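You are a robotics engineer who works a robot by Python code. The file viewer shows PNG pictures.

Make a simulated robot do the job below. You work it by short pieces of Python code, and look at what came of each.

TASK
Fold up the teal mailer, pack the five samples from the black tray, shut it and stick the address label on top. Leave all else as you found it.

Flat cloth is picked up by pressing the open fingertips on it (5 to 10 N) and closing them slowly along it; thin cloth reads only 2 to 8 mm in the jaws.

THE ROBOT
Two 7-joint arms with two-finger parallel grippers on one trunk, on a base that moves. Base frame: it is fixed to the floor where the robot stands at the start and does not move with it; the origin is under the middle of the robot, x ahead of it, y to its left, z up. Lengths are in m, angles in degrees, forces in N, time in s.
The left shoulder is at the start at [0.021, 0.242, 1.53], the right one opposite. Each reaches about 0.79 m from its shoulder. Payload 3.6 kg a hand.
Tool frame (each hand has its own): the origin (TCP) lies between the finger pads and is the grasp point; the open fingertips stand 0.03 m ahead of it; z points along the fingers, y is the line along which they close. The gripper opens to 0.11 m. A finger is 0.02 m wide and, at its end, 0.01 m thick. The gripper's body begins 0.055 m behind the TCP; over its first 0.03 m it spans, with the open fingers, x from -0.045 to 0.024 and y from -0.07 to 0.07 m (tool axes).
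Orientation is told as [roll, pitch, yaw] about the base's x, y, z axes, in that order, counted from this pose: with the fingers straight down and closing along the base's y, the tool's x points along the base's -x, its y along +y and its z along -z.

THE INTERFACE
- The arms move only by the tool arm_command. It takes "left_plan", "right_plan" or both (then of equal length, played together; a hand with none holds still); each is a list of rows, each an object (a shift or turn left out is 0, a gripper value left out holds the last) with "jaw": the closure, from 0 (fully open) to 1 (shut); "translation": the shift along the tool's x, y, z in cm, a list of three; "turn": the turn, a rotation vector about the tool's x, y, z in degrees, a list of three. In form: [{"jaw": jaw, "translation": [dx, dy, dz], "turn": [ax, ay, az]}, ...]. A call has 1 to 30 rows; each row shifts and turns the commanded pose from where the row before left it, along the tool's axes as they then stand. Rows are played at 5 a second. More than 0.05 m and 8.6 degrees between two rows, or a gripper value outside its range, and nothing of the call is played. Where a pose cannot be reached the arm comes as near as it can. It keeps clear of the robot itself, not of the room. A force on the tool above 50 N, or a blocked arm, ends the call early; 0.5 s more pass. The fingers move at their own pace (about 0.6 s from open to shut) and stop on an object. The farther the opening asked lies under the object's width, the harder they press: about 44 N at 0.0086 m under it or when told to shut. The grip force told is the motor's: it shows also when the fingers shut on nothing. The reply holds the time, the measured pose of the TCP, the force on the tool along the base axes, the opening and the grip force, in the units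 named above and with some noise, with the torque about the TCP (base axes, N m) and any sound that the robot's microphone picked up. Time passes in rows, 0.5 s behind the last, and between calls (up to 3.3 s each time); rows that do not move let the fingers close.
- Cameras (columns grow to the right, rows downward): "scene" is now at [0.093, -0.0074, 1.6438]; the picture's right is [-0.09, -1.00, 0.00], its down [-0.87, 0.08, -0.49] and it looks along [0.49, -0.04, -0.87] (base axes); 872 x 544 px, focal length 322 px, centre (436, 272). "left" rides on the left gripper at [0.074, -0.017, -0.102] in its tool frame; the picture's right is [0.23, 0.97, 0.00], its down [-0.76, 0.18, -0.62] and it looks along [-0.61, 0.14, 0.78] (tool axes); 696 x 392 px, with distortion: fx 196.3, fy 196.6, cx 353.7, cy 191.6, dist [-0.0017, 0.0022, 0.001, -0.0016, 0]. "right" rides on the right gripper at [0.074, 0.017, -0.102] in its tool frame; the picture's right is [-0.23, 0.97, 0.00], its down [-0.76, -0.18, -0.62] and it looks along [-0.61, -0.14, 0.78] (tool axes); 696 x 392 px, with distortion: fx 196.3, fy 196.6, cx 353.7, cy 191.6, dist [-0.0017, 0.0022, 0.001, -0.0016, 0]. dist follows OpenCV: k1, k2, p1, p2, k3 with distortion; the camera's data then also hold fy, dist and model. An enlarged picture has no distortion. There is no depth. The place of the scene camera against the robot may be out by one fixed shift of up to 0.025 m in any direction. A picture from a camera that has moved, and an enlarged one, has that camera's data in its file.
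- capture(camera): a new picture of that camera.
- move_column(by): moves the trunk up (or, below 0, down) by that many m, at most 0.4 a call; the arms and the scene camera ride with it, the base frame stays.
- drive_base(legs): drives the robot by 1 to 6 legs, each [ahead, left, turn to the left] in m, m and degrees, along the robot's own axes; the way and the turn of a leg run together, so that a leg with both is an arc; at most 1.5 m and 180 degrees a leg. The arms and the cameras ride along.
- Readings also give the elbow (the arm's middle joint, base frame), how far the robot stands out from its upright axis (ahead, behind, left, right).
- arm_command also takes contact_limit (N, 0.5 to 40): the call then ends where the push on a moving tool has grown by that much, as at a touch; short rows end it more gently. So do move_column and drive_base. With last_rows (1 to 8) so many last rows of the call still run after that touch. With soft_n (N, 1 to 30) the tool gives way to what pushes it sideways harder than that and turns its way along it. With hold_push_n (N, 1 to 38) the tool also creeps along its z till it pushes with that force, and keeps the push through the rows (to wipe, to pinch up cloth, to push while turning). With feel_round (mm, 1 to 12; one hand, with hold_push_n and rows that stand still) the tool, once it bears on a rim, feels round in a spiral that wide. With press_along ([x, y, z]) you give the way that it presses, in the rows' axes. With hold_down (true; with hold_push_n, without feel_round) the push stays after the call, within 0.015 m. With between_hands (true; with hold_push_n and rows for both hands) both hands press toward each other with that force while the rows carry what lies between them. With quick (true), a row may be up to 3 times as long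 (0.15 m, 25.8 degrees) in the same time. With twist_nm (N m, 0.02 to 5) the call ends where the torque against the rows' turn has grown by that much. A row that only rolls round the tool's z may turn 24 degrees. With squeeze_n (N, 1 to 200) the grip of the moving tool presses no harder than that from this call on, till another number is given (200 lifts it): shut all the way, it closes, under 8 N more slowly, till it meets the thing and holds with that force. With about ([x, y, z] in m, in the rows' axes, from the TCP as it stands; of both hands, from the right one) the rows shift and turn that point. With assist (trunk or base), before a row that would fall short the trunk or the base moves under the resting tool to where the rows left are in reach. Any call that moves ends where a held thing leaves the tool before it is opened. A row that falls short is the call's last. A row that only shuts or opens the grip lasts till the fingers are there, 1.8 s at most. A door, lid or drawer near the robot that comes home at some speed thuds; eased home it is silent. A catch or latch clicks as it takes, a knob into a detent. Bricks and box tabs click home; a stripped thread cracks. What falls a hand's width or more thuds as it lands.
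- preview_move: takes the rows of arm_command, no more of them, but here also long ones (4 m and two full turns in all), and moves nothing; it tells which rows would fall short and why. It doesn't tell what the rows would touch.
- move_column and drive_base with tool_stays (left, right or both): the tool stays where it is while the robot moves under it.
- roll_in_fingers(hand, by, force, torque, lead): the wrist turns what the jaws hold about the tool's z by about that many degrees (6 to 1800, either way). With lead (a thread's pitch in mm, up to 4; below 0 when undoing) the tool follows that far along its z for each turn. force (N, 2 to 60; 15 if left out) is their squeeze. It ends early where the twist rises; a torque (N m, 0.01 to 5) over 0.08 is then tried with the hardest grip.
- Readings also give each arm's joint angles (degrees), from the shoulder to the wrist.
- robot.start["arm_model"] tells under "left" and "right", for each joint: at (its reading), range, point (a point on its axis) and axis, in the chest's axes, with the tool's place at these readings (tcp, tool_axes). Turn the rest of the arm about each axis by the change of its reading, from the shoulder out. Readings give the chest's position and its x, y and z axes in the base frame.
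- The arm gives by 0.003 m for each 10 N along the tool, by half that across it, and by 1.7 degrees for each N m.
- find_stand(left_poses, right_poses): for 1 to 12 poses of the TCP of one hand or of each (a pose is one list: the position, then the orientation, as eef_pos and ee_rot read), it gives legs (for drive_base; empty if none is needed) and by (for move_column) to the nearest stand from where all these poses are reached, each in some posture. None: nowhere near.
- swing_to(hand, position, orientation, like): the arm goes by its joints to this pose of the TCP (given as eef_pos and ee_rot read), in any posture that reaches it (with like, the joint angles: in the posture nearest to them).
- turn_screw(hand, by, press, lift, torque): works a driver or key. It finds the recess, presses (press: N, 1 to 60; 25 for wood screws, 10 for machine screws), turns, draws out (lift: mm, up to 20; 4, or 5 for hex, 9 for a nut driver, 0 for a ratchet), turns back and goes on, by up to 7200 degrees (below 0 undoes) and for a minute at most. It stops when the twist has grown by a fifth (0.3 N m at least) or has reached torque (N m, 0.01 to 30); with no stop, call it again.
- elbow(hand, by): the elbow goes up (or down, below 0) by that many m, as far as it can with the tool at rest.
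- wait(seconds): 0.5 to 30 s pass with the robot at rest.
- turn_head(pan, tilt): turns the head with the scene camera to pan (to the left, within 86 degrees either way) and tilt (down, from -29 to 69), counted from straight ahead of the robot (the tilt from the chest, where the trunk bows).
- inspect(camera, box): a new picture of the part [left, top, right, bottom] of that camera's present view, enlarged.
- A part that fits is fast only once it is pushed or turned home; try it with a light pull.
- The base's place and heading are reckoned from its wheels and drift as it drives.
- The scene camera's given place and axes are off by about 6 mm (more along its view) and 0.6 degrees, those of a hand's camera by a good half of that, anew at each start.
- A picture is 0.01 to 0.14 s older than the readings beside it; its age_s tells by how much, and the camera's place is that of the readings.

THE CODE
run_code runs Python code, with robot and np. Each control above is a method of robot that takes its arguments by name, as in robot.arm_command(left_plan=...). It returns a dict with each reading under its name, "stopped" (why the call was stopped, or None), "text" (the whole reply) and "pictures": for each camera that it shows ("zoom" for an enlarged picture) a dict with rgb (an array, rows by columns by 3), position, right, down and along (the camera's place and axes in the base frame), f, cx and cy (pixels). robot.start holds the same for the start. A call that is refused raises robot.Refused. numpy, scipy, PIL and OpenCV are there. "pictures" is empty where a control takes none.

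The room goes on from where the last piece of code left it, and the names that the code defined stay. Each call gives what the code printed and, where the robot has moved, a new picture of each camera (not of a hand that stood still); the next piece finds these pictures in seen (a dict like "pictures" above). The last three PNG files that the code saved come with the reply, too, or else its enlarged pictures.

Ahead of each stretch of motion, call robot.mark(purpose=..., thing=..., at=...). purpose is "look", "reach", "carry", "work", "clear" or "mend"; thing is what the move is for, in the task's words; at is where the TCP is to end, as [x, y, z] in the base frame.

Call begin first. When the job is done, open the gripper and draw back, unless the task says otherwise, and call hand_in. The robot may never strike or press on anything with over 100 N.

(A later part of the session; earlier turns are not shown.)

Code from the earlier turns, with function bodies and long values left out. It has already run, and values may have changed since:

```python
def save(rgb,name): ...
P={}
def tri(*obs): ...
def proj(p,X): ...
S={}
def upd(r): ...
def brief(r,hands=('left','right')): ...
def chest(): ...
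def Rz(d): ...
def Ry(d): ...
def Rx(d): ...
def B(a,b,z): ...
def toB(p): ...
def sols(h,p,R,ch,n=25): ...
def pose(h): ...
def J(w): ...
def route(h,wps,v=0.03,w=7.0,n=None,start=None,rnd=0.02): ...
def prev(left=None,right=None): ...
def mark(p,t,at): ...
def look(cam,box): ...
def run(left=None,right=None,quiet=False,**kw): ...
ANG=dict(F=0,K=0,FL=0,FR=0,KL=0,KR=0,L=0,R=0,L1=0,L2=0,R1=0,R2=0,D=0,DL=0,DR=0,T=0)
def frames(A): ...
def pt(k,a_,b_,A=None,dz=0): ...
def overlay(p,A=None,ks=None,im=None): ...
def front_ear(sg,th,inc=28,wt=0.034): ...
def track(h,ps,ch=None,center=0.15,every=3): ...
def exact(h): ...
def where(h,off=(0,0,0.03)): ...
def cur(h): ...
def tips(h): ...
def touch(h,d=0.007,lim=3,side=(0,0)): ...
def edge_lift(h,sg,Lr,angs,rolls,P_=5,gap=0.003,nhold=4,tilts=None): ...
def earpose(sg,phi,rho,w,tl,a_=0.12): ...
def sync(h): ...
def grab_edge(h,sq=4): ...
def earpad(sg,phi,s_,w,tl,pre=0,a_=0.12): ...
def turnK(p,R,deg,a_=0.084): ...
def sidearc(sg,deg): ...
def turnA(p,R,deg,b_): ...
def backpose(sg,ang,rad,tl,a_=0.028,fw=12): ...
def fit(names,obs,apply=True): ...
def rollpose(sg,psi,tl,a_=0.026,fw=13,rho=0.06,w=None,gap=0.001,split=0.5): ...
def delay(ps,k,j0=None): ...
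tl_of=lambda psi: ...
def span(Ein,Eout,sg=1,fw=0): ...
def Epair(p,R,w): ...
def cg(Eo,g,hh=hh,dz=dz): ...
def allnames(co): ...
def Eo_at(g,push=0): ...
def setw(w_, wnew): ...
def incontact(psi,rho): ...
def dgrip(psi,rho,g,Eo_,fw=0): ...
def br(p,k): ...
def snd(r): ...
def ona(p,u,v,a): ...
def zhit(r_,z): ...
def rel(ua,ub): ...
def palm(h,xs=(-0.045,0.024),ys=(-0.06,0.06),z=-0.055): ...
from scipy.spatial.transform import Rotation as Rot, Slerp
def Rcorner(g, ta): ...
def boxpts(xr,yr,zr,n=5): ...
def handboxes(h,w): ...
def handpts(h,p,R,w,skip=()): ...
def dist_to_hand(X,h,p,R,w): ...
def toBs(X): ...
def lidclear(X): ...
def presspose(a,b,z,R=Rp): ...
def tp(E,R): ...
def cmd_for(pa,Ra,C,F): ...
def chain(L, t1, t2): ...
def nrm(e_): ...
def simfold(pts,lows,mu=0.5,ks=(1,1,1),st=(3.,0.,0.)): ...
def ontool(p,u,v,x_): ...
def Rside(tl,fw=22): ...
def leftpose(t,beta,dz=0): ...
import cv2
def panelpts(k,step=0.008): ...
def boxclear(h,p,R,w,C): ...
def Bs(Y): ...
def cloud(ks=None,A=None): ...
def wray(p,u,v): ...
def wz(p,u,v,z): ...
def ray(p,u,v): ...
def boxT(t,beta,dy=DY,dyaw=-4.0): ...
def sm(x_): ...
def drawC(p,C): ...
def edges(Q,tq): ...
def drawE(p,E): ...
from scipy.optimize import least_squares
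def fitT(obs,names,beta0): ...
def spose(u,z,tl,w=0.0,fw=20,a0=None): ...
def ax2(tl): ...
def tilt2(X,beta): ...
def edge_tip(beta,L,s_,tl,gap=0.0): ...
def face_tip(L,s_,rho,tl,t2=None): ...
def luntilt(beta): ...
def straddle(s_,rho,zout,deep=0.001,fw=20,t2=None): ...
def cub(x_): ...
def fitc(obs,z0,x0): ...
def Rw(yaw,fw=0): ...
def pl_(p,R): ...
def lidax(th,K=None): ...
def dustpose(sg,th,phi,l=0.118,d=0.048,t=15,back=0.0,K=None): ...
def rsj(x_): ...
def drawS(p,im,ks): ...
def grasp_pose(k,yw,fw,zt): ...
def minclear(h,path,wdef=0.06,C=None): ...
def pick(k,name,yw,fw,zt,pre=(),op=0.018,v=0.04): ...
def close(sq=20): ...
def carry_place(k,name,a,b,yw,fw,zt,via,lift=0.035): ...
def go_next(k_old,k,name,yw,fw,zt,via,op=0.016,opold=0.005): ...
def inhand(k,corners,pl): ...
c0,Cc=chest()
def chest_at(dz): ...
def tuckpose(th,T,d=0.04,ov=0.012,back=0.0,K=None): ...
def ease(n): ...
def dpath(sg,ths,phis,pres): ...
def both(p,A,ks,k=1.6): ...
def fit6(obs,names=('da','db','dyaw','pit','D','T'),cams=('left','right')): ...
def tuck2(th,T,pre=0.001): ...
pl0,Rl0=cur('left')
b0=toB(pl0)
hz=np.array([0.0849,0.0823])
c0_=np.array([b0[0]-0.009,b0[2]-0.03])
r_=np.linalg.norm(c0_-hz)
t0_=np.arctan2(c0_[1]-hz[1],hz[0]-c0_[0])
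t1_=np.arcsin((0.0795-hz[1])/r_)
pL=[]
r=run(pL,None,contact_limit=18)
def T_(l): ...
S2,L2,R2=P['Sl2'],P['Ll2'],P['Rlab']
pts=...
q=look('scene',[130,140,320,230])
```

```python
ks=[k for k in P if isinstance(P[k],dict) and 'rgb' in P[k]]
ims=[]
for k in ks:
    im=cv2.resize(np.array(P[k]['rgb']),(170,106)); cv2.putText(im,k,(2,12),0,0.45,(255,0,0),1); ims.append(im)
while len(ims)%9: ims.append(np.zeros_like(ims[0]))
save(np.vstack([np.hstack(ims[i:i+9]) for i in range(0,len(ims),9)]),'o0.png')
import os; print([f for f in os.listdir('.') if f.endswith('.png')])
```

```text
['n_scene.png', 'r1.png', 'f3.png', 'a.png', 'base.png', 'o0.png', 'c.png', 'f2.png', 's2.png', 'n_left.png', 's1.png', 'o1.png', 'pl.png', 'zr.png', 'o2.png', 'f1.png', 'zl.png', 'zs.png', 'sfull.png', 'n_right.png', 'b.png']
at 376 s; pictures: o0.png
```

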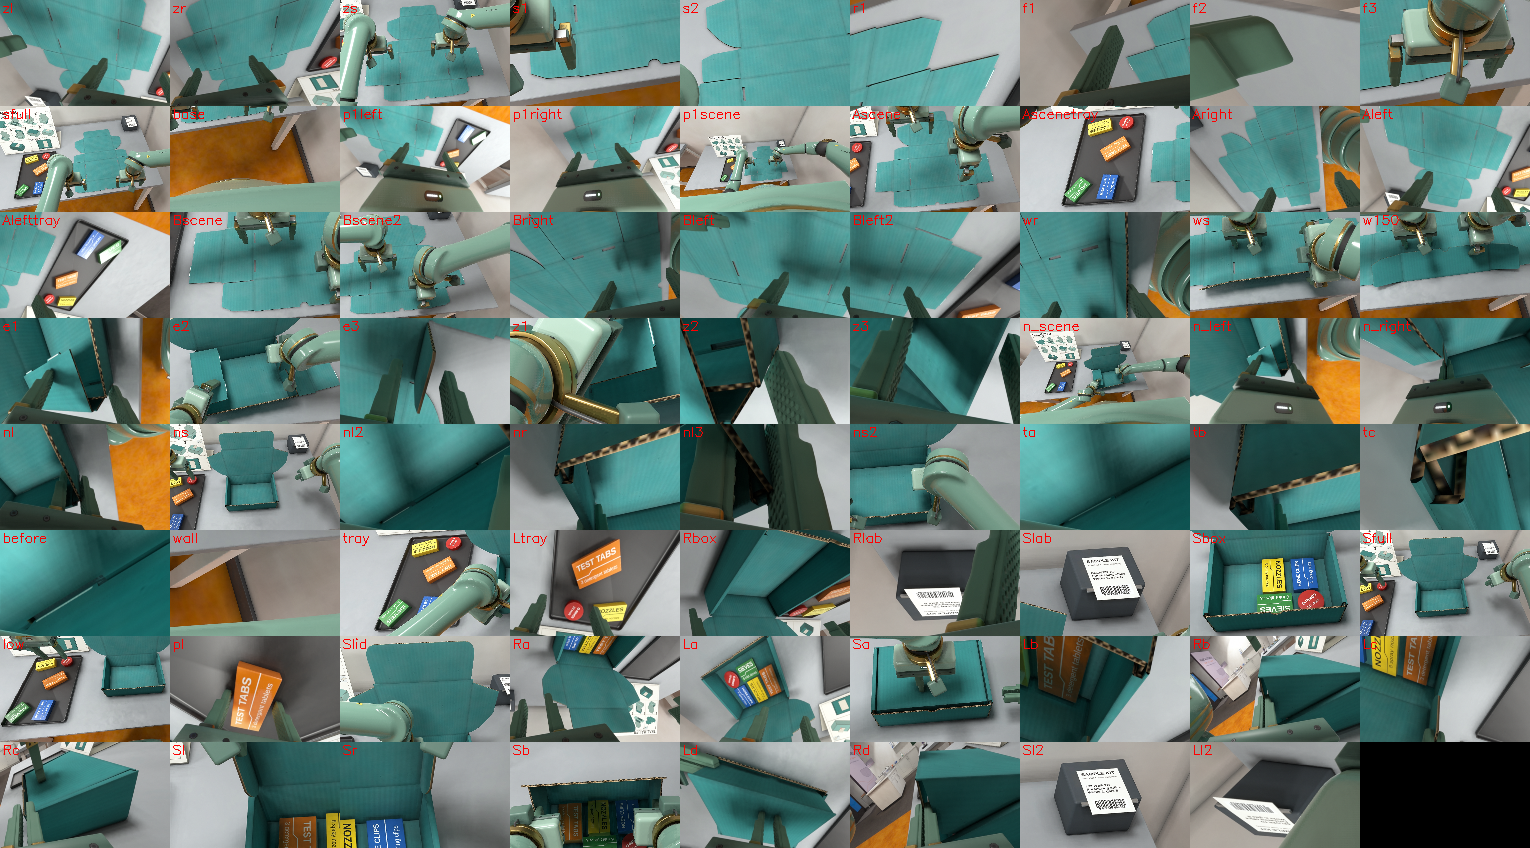

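```python
q=look('right',[410,0,520,80]); P['card']=q; save(q['rgb'],'o0.png')
im=np.array(P['Sfull']['rgb']); save(cv2.resize(im[60:220,0:290],None,fx=3,fy=3,interpolation=cv2.INTER_CUBIC),'o1.png')
def Rlab(yaw,dn,cs):
    "fingers along yaw, dipping by dn; cs=+1: camera on the left, -1: on the right"
    z=Rz(yaw)@Ry(dn)@np.array([1,0,0.]); x_=Rz(yaw)@np.array([0,cs,0.]); return np.stack([x_,np.cross(z,x_),z],1)
E=np.array([0.975,-0.278,0.874])
for dz,dx in ((0,0),(-0.05,0),(-0.1,0),(-0.15,0),(0,0.08)):
    f=-dz/0.15; c1,C1=chest(); ch=(c1+f*(c0-c1)+[dx,0,0],Rz(3.9)@Ry(3.4+6.4*f))
    for cs in(1,-1):
        R=Rlab(5.5,0,cs); p=E-R[:,2]*0.03
        print(dz,dx,cs,[(s_[0].round().tolist(),round(s_[1]),s_[2].round(2).tolist()) for s_ in sols('right',p,R,ch,n=12)[:2]])
```

```text
0 0 1 []
0 0 -1 []
-0.05 0 1 []
-0.05 0 -1 []
-0.1 0 1 [([47.0, 24.0, -41.0, 42.0, 51.0, 24.0, 72.0], 40, [0.49, -0.32, 1.0]), ([56.0, 29.0, -73.0, 42.0, -80.0, -37.0, -99.0], 40, [0.51, -0.34, 1.03])]
-0.1 0 -1 [([55.0, 29.0, -71.0, 42.0, -82.0, -36.0, 81.0], 40, [0.51, -0.34, 1.02]), ([41.0, 11.0, -1.0, 42.0, -30.0, 19.0, -61.0], 34, [0.48, -0.28, 0.97])]
-0.15 0 1 [([62.0, 41.0, -80.0, 63.0, -55.0, -39.0, -119.0], 53, [0.52, -0.39, 1.01]), ([38.0, 22.0, -17.0, 63.0, 64.0, 4.0, 51.0], 45, [0.47, -0.33, 0.91])]
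-0.15 0 -1 [([48.0, 35.0, -50.0, 63.0, -72.0, -24.0, 48.0], 58, [0.49, -0.38, 0.96]), ([37.0, 18.0, -10.0, 63.0, -21.0, 2.0, -49.0], 41, [0.47, -0.31, 0.91])]
0 0.08 1 []
0 0.08 -1 []
at 376 s; pictures: o0.png, o1.png
```

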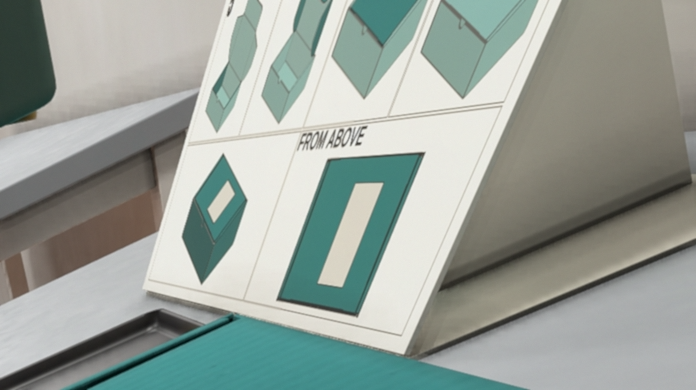

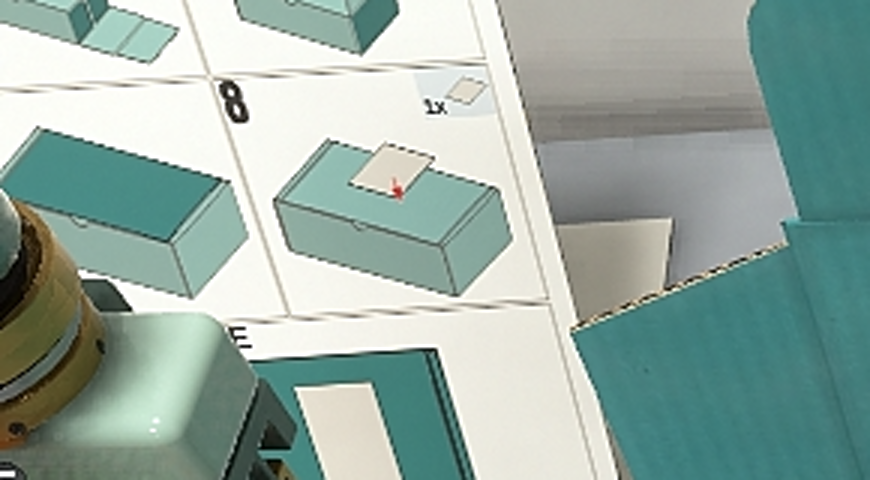

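```python
src=np.float32([[328,158],[425,152],[358,316],[277,300]]); dst=np.float32([[-129,86],[129,86],[129,-86],[-129,-86]])
Hm_=cv2.getPerspectiveTransform(src,dst)
print(cv2.perspectiveTransform(np.float32([[[355,183],[384,182],[342,288],[317,283]]]),Hm_).round(1))
M=np.array([[2.4,0,400],[0,-2.4,260],[0,0,1]])@Hm_
save(cv2.warpPerspective(np.array(P['card']['rgb']),M,(800,520),flags=cv2.INTER_CUBIC),'o0.png')
```

```text
[[[-20.2  56.8]
  [ 57.6  57.3]
  [ 56.7 -58.9]
  [-20.8 -57.6]]]
at 376 s; pictures: o0.png
```

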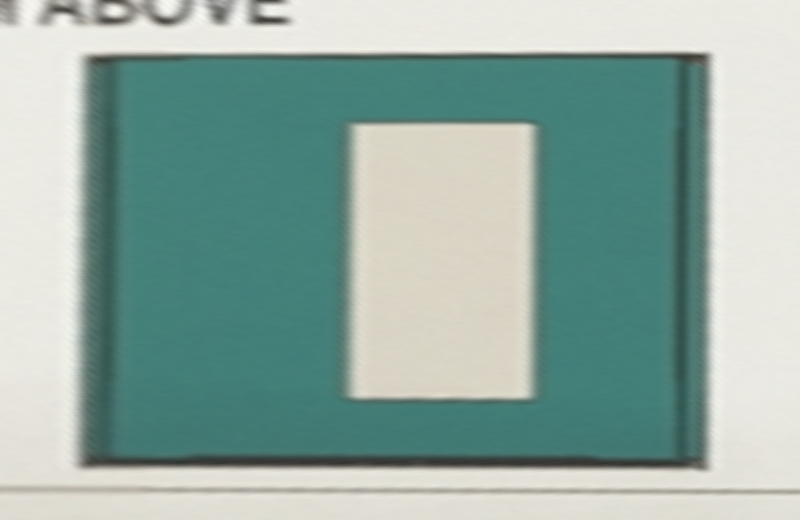

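```python
pr0,Rr0=cur('right'); RA=Rlab(5.5,0,-1); pA=np.array([0.835,-0.288,0.893])
w0=pr0-Rr0[:,2]*0.19; w1=pA-RA[:,2]*0.19; print(w0,w1)
n=18; e=ease(n); sl=Slerp([0,1],Rot.from_matrix([Rr0,RA])); pR=[]
y0=np.degrees(np.arctan2(Rr0[1,2],Rr0[0,2]))
roll=Rot.from_matrix((Rz(5.5-y0)@Rr0).T@RA).as_rotvec(); print(y0,np.degrees(roll))
for t in e:
    R=Rz((5.5-y0)*t)@Rr0@Rot.from_rotvec(roll*t).as_matrix()
    pR.append([w0+(w1-w0)*t+R[:,2]*0.19+[0,0,0.01*np.sin(np.pi*t)],R,J(0.02)])
print(max(Rot.from_matrix(a[1].T@b[1]).magnitude()*57.3 for a,b in zip(pR,pR[1:])),max(np.linalg.norm(a[0]-b[0]) for a,b in zip(pR,pR[1:])))
ANG.update(D=180-ANG['K'],T=93,DL=89,DR=89); C0=cloud()
print(minclear('right',pR)); print([round(min(X[:,2].min() for X in handpts('right',a[0],a[1],0.02).values()),3) for a in pR])
track('right',pR,center=0.05,every=3); pv=prev(None,pR)
```

```text
[ 0.60554541 -0.3198328   0.90419913] [ 0.64587472 -0.30621069  0.893     ]
92.65403888106728 [-2.08126109e-15  3.16029634e-15  8.07882893e+01]
7.905283344824684 0.020916116812823723
[0.025, 0.026, 0.029, 0.032, 0.036, 0.043, 0.051, 0.06, 0.072, 0.086, 0.105, 0.117, 0.123, 0.13, 0.137, 0.144, 0.15, 0.156]
[np.float64(0.831), np.float64(0.832), np.float64(0.833), np.float64(0.834), np.float64(0.835), np.float64(0.837), np.float64(0.84), np.float64(0.842), np.float64(0.845), np.float64(0.846), np.float64(0.844), np.float64(0.842), np.float64(0.84), np.float64(0.839), np.float64(0.838), np.float64(0.837), np.float64(0.836), np.float64(0.836)]
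0 [  18.   31.  -34.   63.  -71.   89. -130.] 0.0 [ 0.36 -0.37  1.05]
3 [  18.   29.  -30.   63.  -64.   76. -114.] 0.0 [ 0.36 -0.36  1.05]
6 [ 18.  26. -25.  61. -56.  62. -96.] 0.0 [ 0.36 -0.35  1.04]
9 [ 19.  22. -20.  58. -48.  47. -81.] 0.0 [ 0.37 -0.33  1.04]
12 [ 20.  17. -12.  54. -39.  36. -72.] 0.0 [ 0.38 -0.31  1.03]
15 [ 22.  12.  -2.  49. -31.  30. -71.] 0.0 [ 0.39 -0.29  1.03]
17 [ 23.  10.   3.  47. -27.  29. -72.] 0.0 [ 0.39 -0.28  1.03]
preview: every row is in reach
at 376 s; pictures: scene
```

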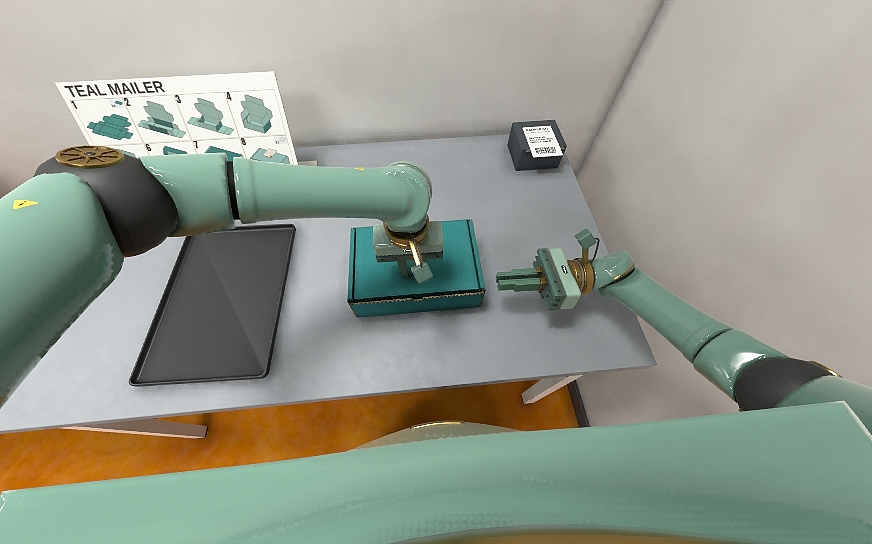

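```python
mark('reach','address label',[0.945,-0.281,0.874])
r=run(None,pR); snd(r); assert not r['stopped']
r=robot.move_column(by=-0.12,tool_stays='both'); upd(r); brief(r,['left','right']); print(S['chest position'],r['stopped']); snd(r)
P['Rl3']=look('right',[250,120,450,290]); save(br(P['Rl3'],1.3),'o0.png')
P['Sl3']=look('scene',[470,50,640,160]); save(br(P['Sl3'],1.2),'o1.png')
```

```text
t 380.4 stopped None
right [ 0.8352 -0.288   0.8943] [-90.   -0.2  95.5] F [1.1, -0.8, 0.4] M [0.01, 0.01, -0.01] w 0.0203 gf 0.0 
   q [23.5, 6.3, 11.2, 46.3, -40.7, 31.4, -66.0] el [0.3945, -0.2623, 1.0338]
  >> right joints allow a turn about the tool's z of: [290.0, -110.0]
SOUND []
t 382.8 stopped None
left [0.628  0.0557 0.9127] [-0.2 -0.3  2.7] F [0.2, 0.3, -0.4] M [0.01, -0.02, 0.01] w 0.0199 gf 0.0 
   q [94.7, 15.5, -102.7, 100.1, 111.4, -91.8, 111.9] el [0.5609, 0.3306, 1.1671]
right [ 0.8333 -0.2891  0.8954] [-90.4   0.   95.3] F [-0.5, -0.5, 0.0] M [0.01, 0.03, -0.02] w 0.0203 gf 0.0 
   q [14.6, 22.1, -6.1, 88.3, -32.6, -4.9, -32.4] el [0.3552, -0.3371, 0.9078]
[0.252, 0.01, 1.1969] None
SOUND []
at 383 s; pictures: scene, right, o0.png, o1.png
```

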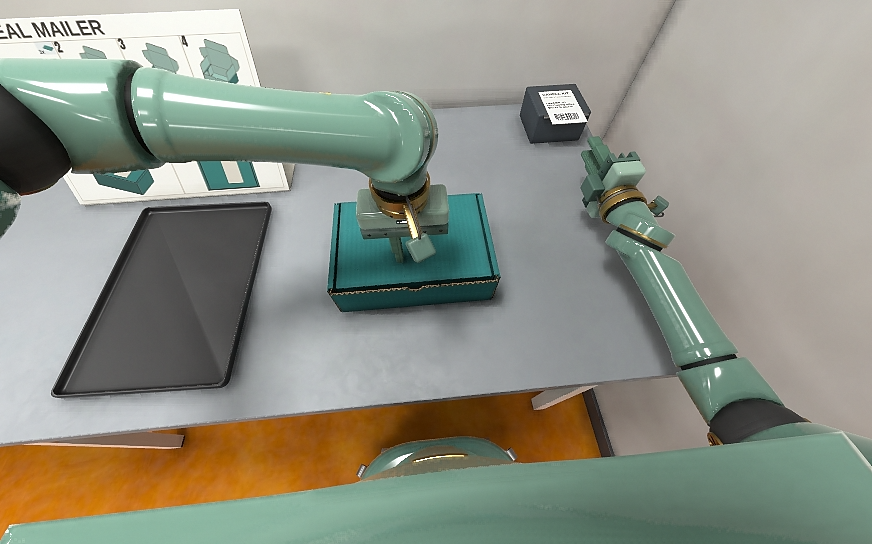

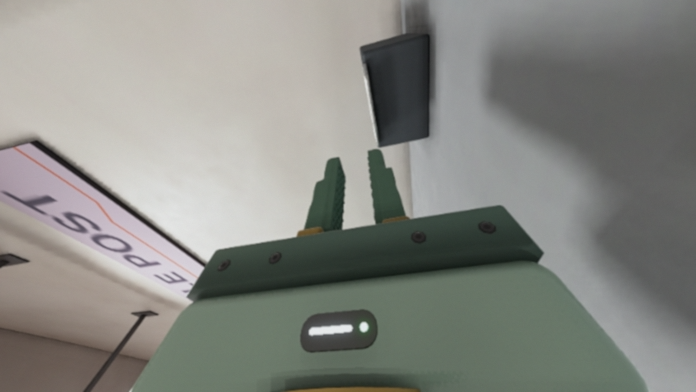

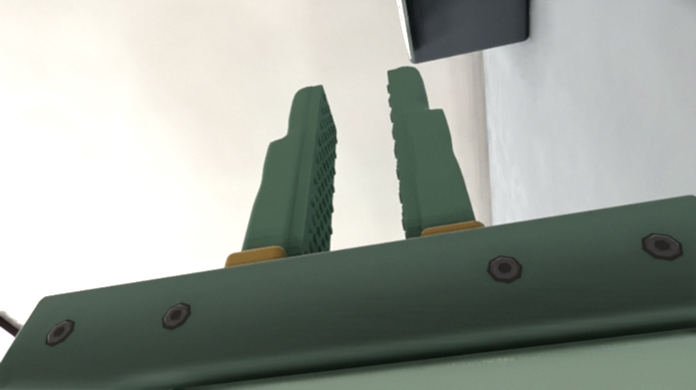

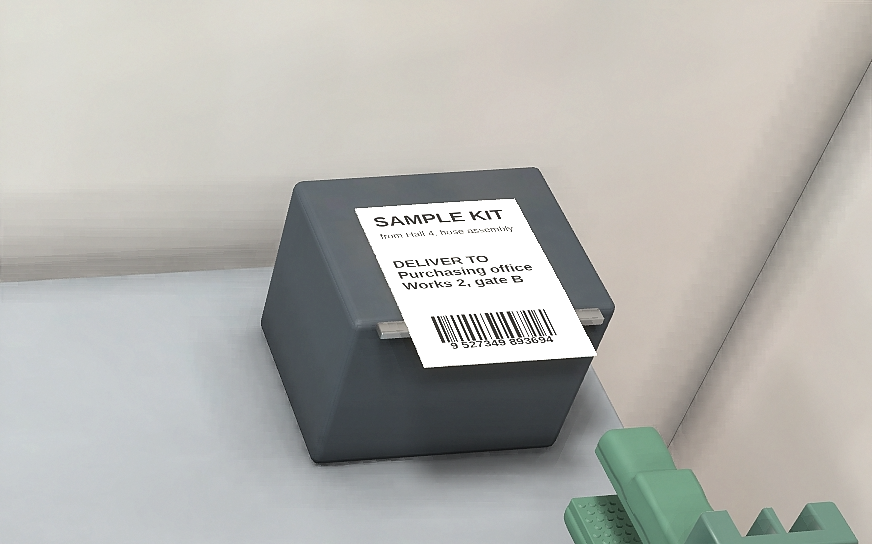

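```python
sync('right')
P['Rl3']=look('right',[290,25,490,155]); im=br(P['Rl3'],1.3); save(cv2.resize(im,None,fx=2,fy=2,interpolation=cv2.INTER_CUBIC),'o0.png')
print(cur('right')[0],exact('right')[0],pose('right')[0])
```

```text
[ 0.83422086 -0.28818353  0.89521333] [ 0.83514171 -0.28726705  0.89502666] [ 0.8333 -0.2891  0.8954]
at 383 s; pictures: o0.png
```

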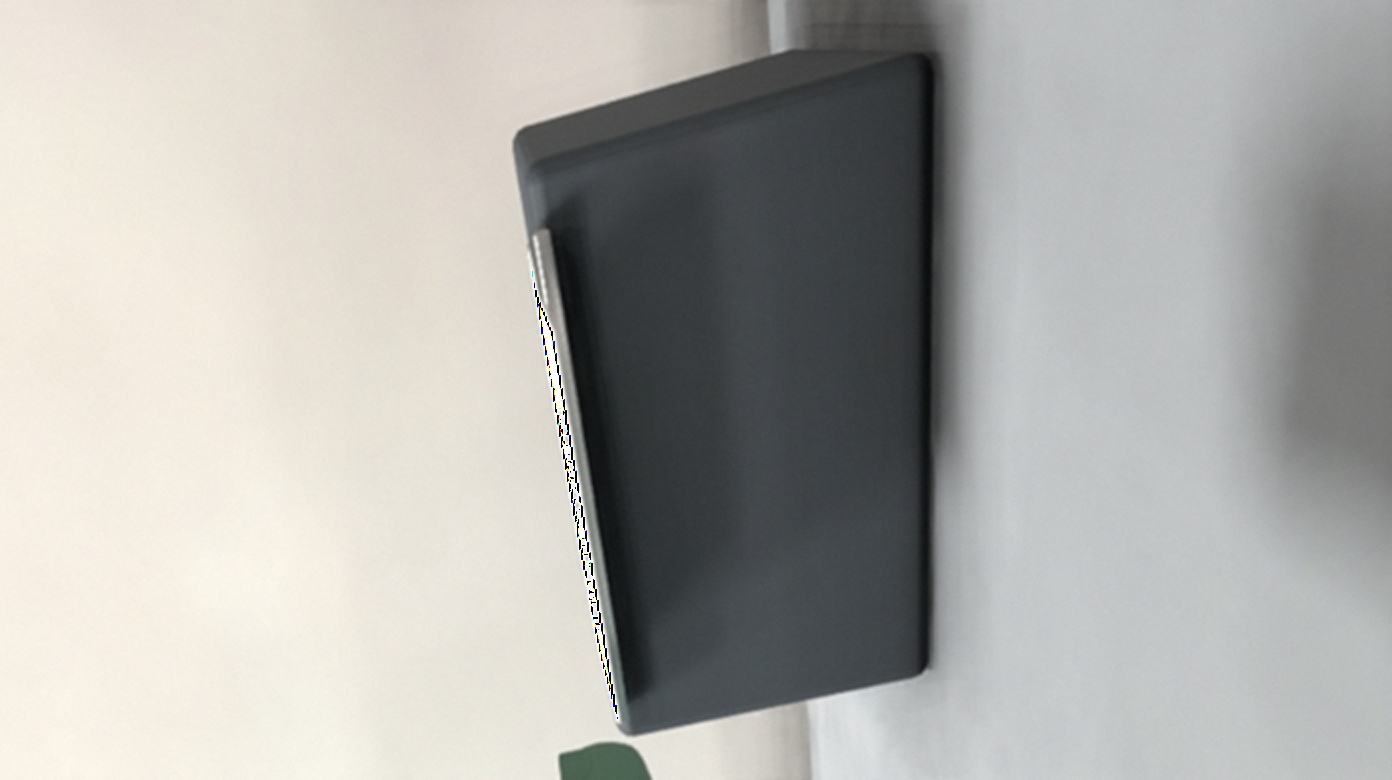

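```python
S3,R3=P['Sl3'],P['Rl3']
for k,v in dict(nl=[(S3,424,368),(R3,310.5,361.5)],nr=[(S3,597,356),(R3,277,165)],fr=[(S3,514,199),(R3,264,125)],barr=[(S3,603,315),(R3,271,115.5)],dfl=[(S3,315,463),(R3,463,335)],dfr=[(S3,553,445),(R3,465,31)]).items(): print(k,tri(*v))
lob=[(S3,0,1,424,368),(S3,0,-1,597,356),(S3,1,-1,514,199),(S3,1,1,355,208),(R3,0,1,310.5,361.5),(R3,0,-1,277,165),(R3,1,-1,264,125),
(S2,0,1,371,374),(S2,0,-1,596,357),(S2,1,-1,499,134),(S2,1,1,289,149),(L2,0,1,336,222),(L2,0,-1,93,201),(L2,1,-1,282,329),(R2,0,1,449,212),(R2,0,-1,221,217),(R2,1,-1,298,318)]
pics=[S3,R3,S2,L2,R2]
def labpt(x,i,s): return x[:3]+Rz(x[3])@np.array([i*x[4],s*x[5]/2,0])
def f_(x):
    out=[]; sh=x[6:].reshape(-1,3)
    for p,i,s,u,v in lob:
        k=[id(a) for a in pics].index(id(p)); X=labpt(x,i,s)-sh[k]/1000
        out+=list((proj(p,X)-[u,v])/p['f']*np.linalg.norm(X-p['position'])*1000)
    return np.r_[out,(sh*np.array([.15,.6,.15,.2,.2])[:,None]).ravel()]
s_=least_squares(f_,np.r_[0.966,-0.279,0.872,5,0.115,0.078,np.zeros(15)],loss='soft_l1',x_scale=np.r_[.001,.001,.001,1,.001,.001,np.ones(15)])
LAB=s_.x[:6]; print(LAB.round(4),s_.x[6:].round(1),s_.fun[:34].round(1))
```

```text
nl (array([ 0.9585, -0.2407,  0.8735]), [0.001, 0.001])
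nr (array([ 0.9632, -0.3159,  0.874 ]), [0.0006, 0.0006])
fr (array([ 1.0751, -0.3058,  0.8755]), [0.0001, 0.0001])
barr (array([ 0.9912, -0.3256,  0.8733]), [0.0002, 0.0002])
dfl (array([ 0.9904, -0.2181,  0.801 ]), [0.0012, 0.0012])
dfr (array([ 0.9969, -0.333 ,  0.8028]), [0.0005, 0.0005])
[ 0.9633 -0.2771  0.8741  4.3083  0.1159  0.0757] [ 2.1  1.4  1.2 -0.5 -0.  -0.5  2.7  1.3  0.9 -0.3 -1.2  5.   2.5  0.
 -0. ] [ 0.6 -0.2  0.1  0.1 -0.3 -0.1 -0.3  0.3 -0.3  0.5 -0.1  0.8  0.7 -2.6
  0.4 -0.1 -0.1  0.2 -0.4  0.1  0.  -0.3  0.3  0.3 -0.7  0.8  0.4 -2.2
 -0.1  0.2  0.3  0.5 -0.2 -0.7]
at 383 s; pictures: none, as the robot has not moved
```

```python
LY=4.3; RG=Rlab(LY,0,-1); u_=RG[:,2]; NE=np.array([0.962,-0.2777,0.8742])
pg=NE+u_*(0.017-0.03)+[0.0005,0.0004,-0.0012]
pR=route('right',[(pg-u_*0.04,RG),(pg,RG)],v=0.022,start=cur('right'),rnd=0.012)
print(len(pR)); track('right',pR,center=0.05,every=2); pv=prev(None,pR); assert 'every row' in pv['text']
mark('reach','address label',pg)
r=run(None,pR); snd(r)
P['Rl4']=look('right',[270,60,470,240]); save(cv2.resize(np.array(P['Rl4']['rgb']),None,fx=1.6,fy=1.6,interpolation=cv2.INTER_CUBIC),'o0.png')
P['Sl4']=look('scene',[500,65,650,165]); save(br(P['Sl4'],1.1),'o1.png')
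```

```text
7
0 [ 17.  21.  -6.  85. -34.  -4. -33.] 0.0 [ 0.37 -0.33  0.91]
2 [ 24.  16.  -5.  74. -37.   2. -36.] 0.0 [ 0.4  -0.31  0.91]
4 [ 33.  11.  -0.  59. -41.   9. -43.] 0.0 [ 0.45 -0.28  0.93]
6 [ 41.   9.   3.  47. -42.  15. -51.] 0.0 [ 0.48 -0.27  0.95]
preview: every row is in reach
t 385.2 stopped None
right [ 0.9493 -0.2791  0.8719] [-90.    0.   94.3] F [-0.7, -0.4, 0.0] M [0.0, 0.02, -0.01] w 0.0203 gf 0.0 
   q [40.5, 8.9, 3.6, 47.6, -43.4, 15.2, -49.5] el [0.4803, -0.2646, 0.9484]
  >> right joints allow a turn about the tool's z of: [300.0, -140.0]
SOUND []
at 385 s; pictures: scene, right, o0.png, o1.png
```

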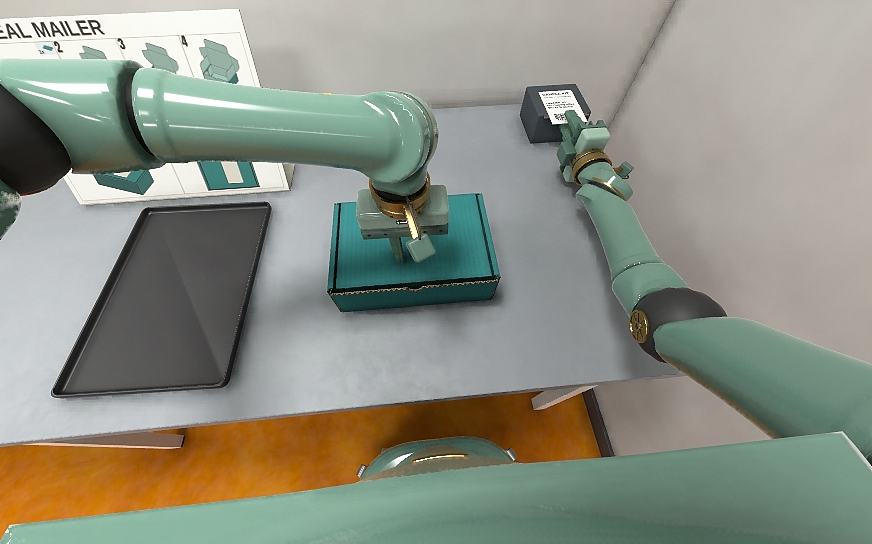

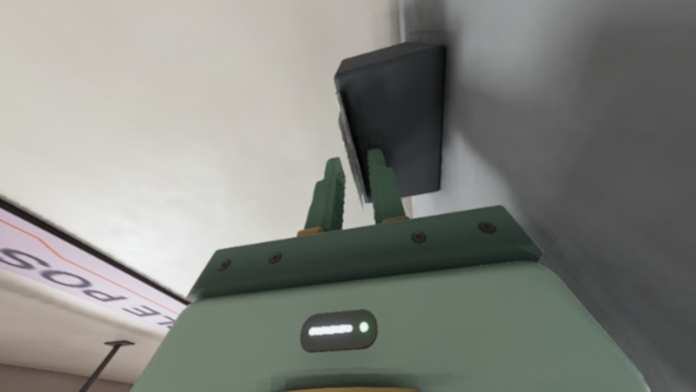

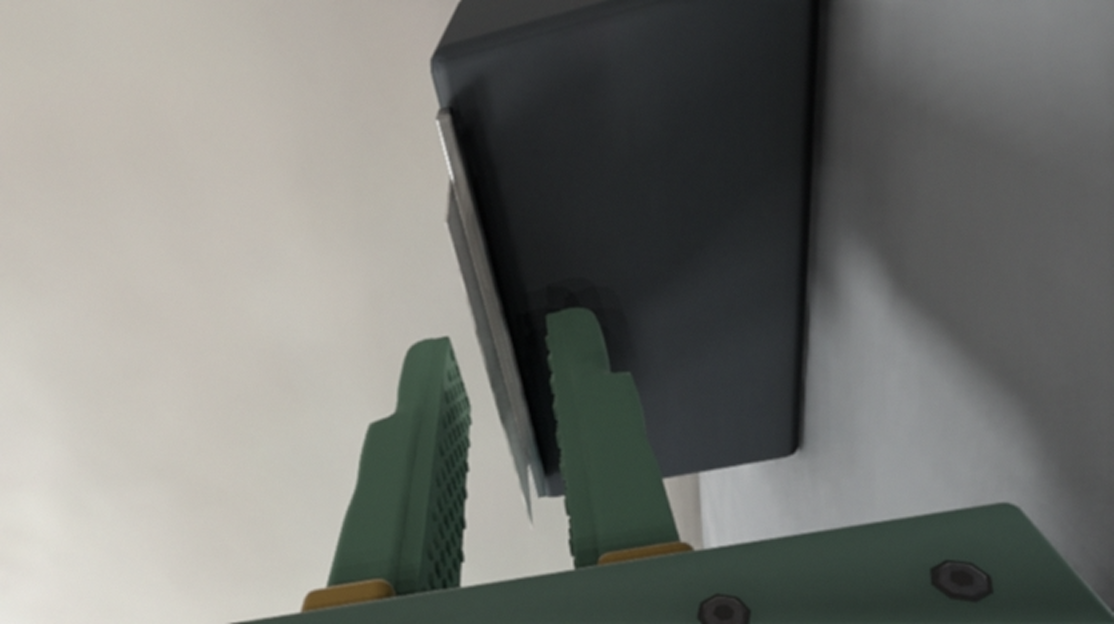

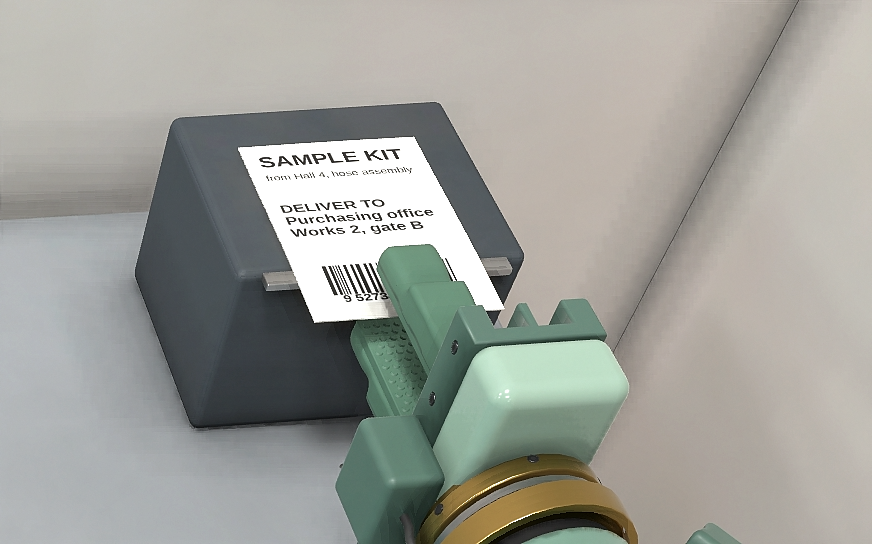

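```python
p,R=exact('right'); print(p,cur('right')[0])
for (u,v),xt in (((447,220),0.038),((532,522),-0.038)):
    o_,d_=ray(P['Rl4'],u/1.6,v/1.6); o_=(o_-p)@R; d_=d_@R; t=(xt-o_[0])/d_[0]; print((o_+t*d_).round(4))
for (u,v) in ((448,338),(546,315)):
    o_,d_=ray(P['Rl4'],u/1.6,v/1.6); o_=(o_-p)@R; d_=d_@R; t=(0.01-o_[0])/d_[0]; print('tip',(o_+t*d_).round(4))
```

```text
[ 0.94938401 -0.27607778  0.87230131] [ 0.94953659 -0.27827472  0.873     ]
[ 0.038  -0.0028  0.0218]
[-0.038  -0.0024  0.0193]
tip [ 0.01   -0.0111  0.0309]
tip [0.01   0.0109 0.032 ]
at 385 s; pictures: none, as the robot has not moved
```

```python
pg2=cur('right')[0]+u_*0.005+[0,0,0.0024]
mark('reach','address label',pg2)
r=run(None,[[pg2,RG,None],[pg2,RG,None],[pg2,RG,1.0]]); snd(r)
P['Rl4']=look('right',[270,60,470,240]); save(cv2.resize(np.array(P['Rl4']['rgb']),None,fx=1.6,fy=1.6,interpolation=cv2.INTER_CUBIC),'o0.png')
P['Sl4']=look('scene',[500,65,650,165]); save(br(P['Sl4'],1.1),'o1.png')
```

```text
t 386.4 stopped None
right [ 0.9531 -0.2779  0.8753] [-90.2   0.   94.5] F [0.9, 0.0, 2.8] M [-0.05, -0.14, -0.37] w 0.0001 gf 40.2 
   q [41.8, 8.6, 4.1, 45.9, -43.5, 15.9, -50.3] el [0.4836, -0.2658, 0.9505]
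  >> right joints allow a turn about the tool's z of: [290.0, -130.0]
SOUND []
at 386 s; pictures: scene, right, o0.png, o1.png
```

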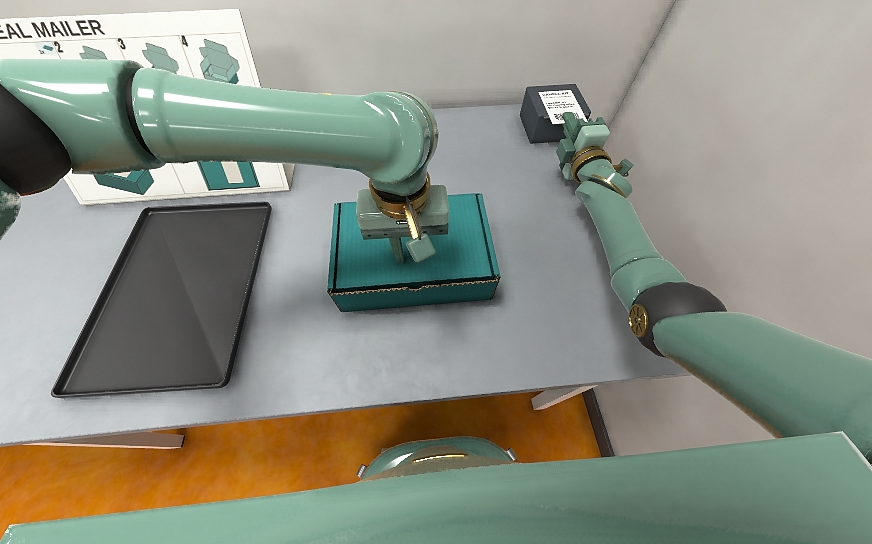

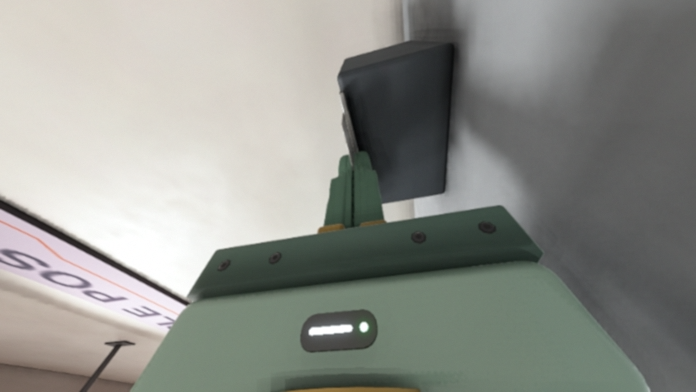

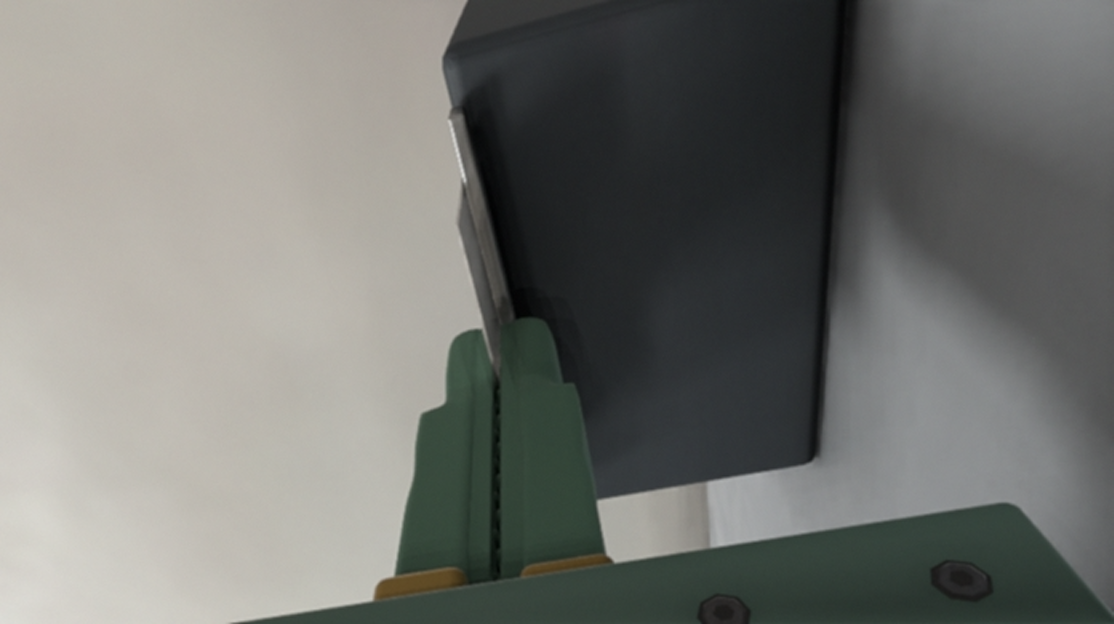

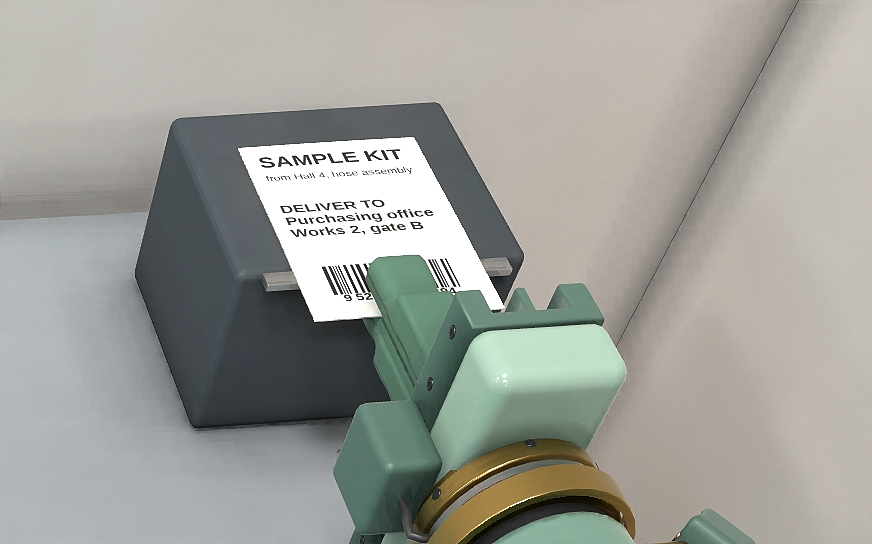

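```python
p0_=cur('right')[0]
pR=[[p0_-u_*s+[0,0,z],RG,None] for s,z in ((0.002,0.001),(0.005,0.0015),(0.010,0.0025),(0.016,0.004),(0.024,0.006),(0.032,0.009))]
mark('carry','address label',pR[-1][0])
r=run(None,pR,contact_limit=18); snd(r)
P['Rl4']=look('right',[270,40,470,220]); save(cv2.resize(np.array(P['Rl4']['rgb']),None,fx=1.6,fy=1.6,interpolation=cv2.INTER_CUBIC),'o0.png')
P['Sl4']=look('scene',[500,65,650,165]); save(br(P['Sl4'],1.1),'o1.png')
```

```text
t 388.3 stopped None
right [ 0.9227 -0.2811  0.8839] [-89.9  -0.1  94.4] F [0.0, -0.5, 0.1] M [0.03, 0.01, 0.03] w 0.0001 gf 39.8 
   q [32.8, 13.3, -3.1, 61.9, -40.2, 6.1, -39.5] el [0.4455, -0.2898, 0.9288]
  >> right joints allow a turn about the tool's z of: [310.0, -160.0]
SOUND []
at 388 s; pictures: scene, right, o0.png, o1.png
```

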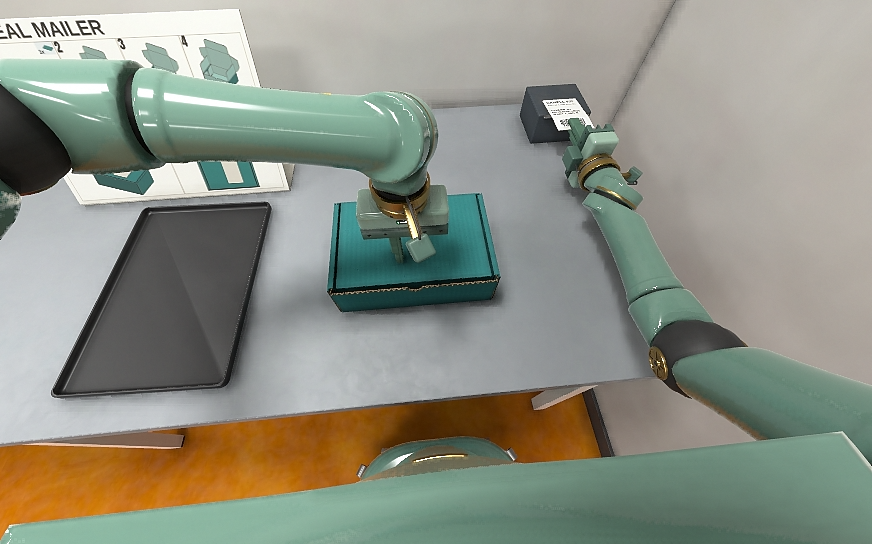

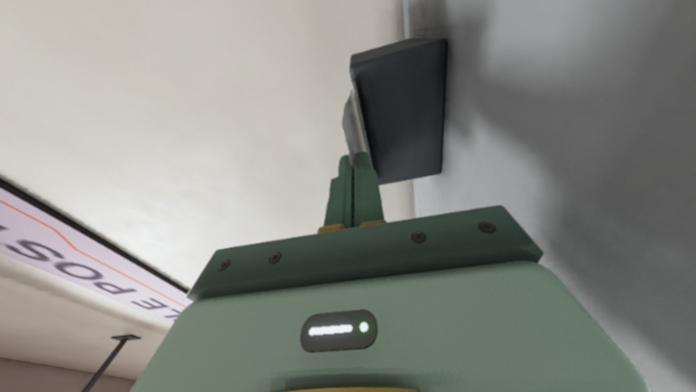

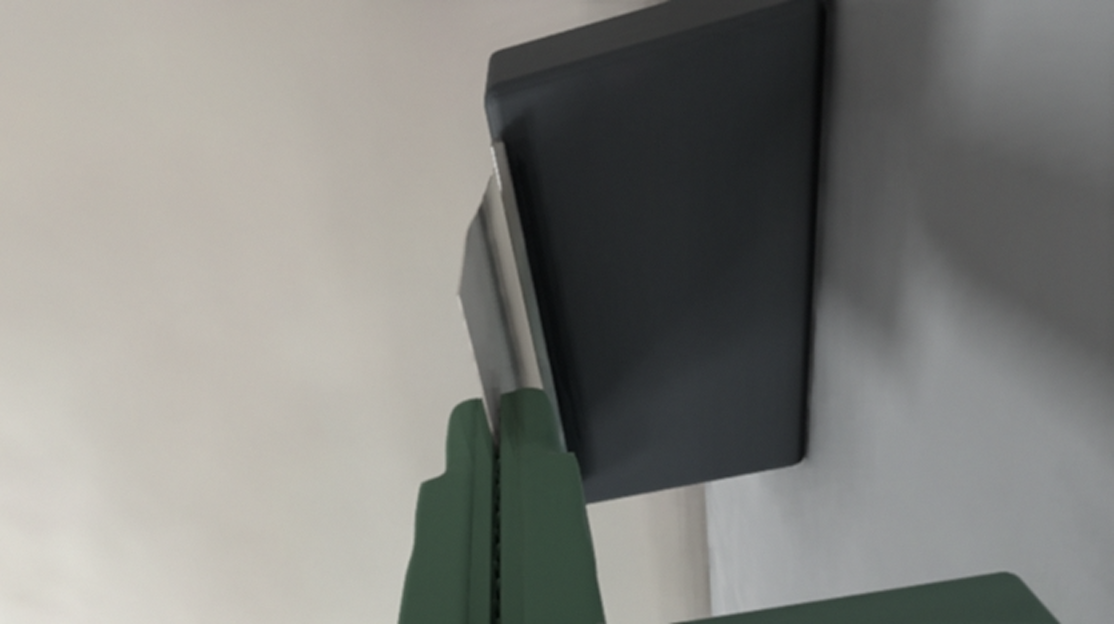

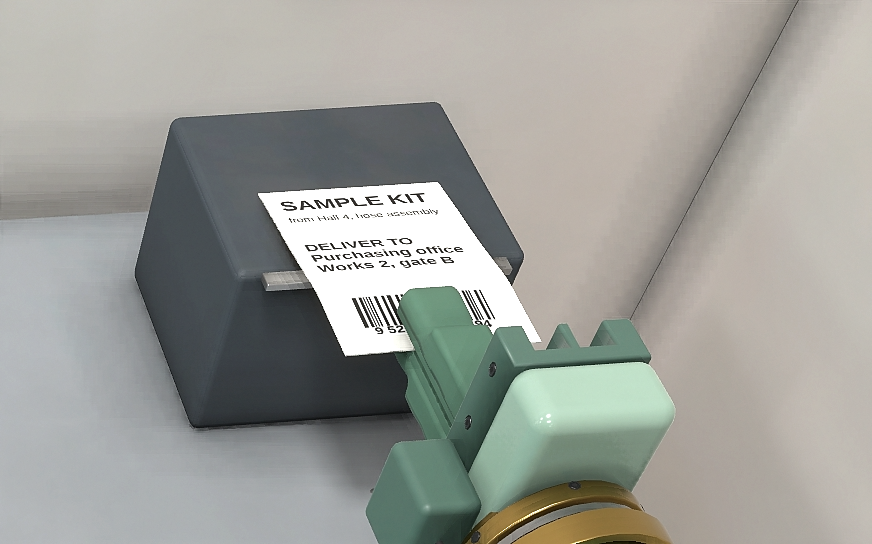

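```python
P['Sa']=look('scene',[315,180,515,320]); save(br(P['Sa'],1.3),'o0.png')
P['Ld']=look('left',[120,10,560,250]); save(cv2.resize(br(P['Ld'],1.5),None,fx=1.5,fy=1.5,interpolation=cv2.INTER_LINEAR),'o1.png')
```

```text
at 388 s; pictures: o0.png, o1.png
```

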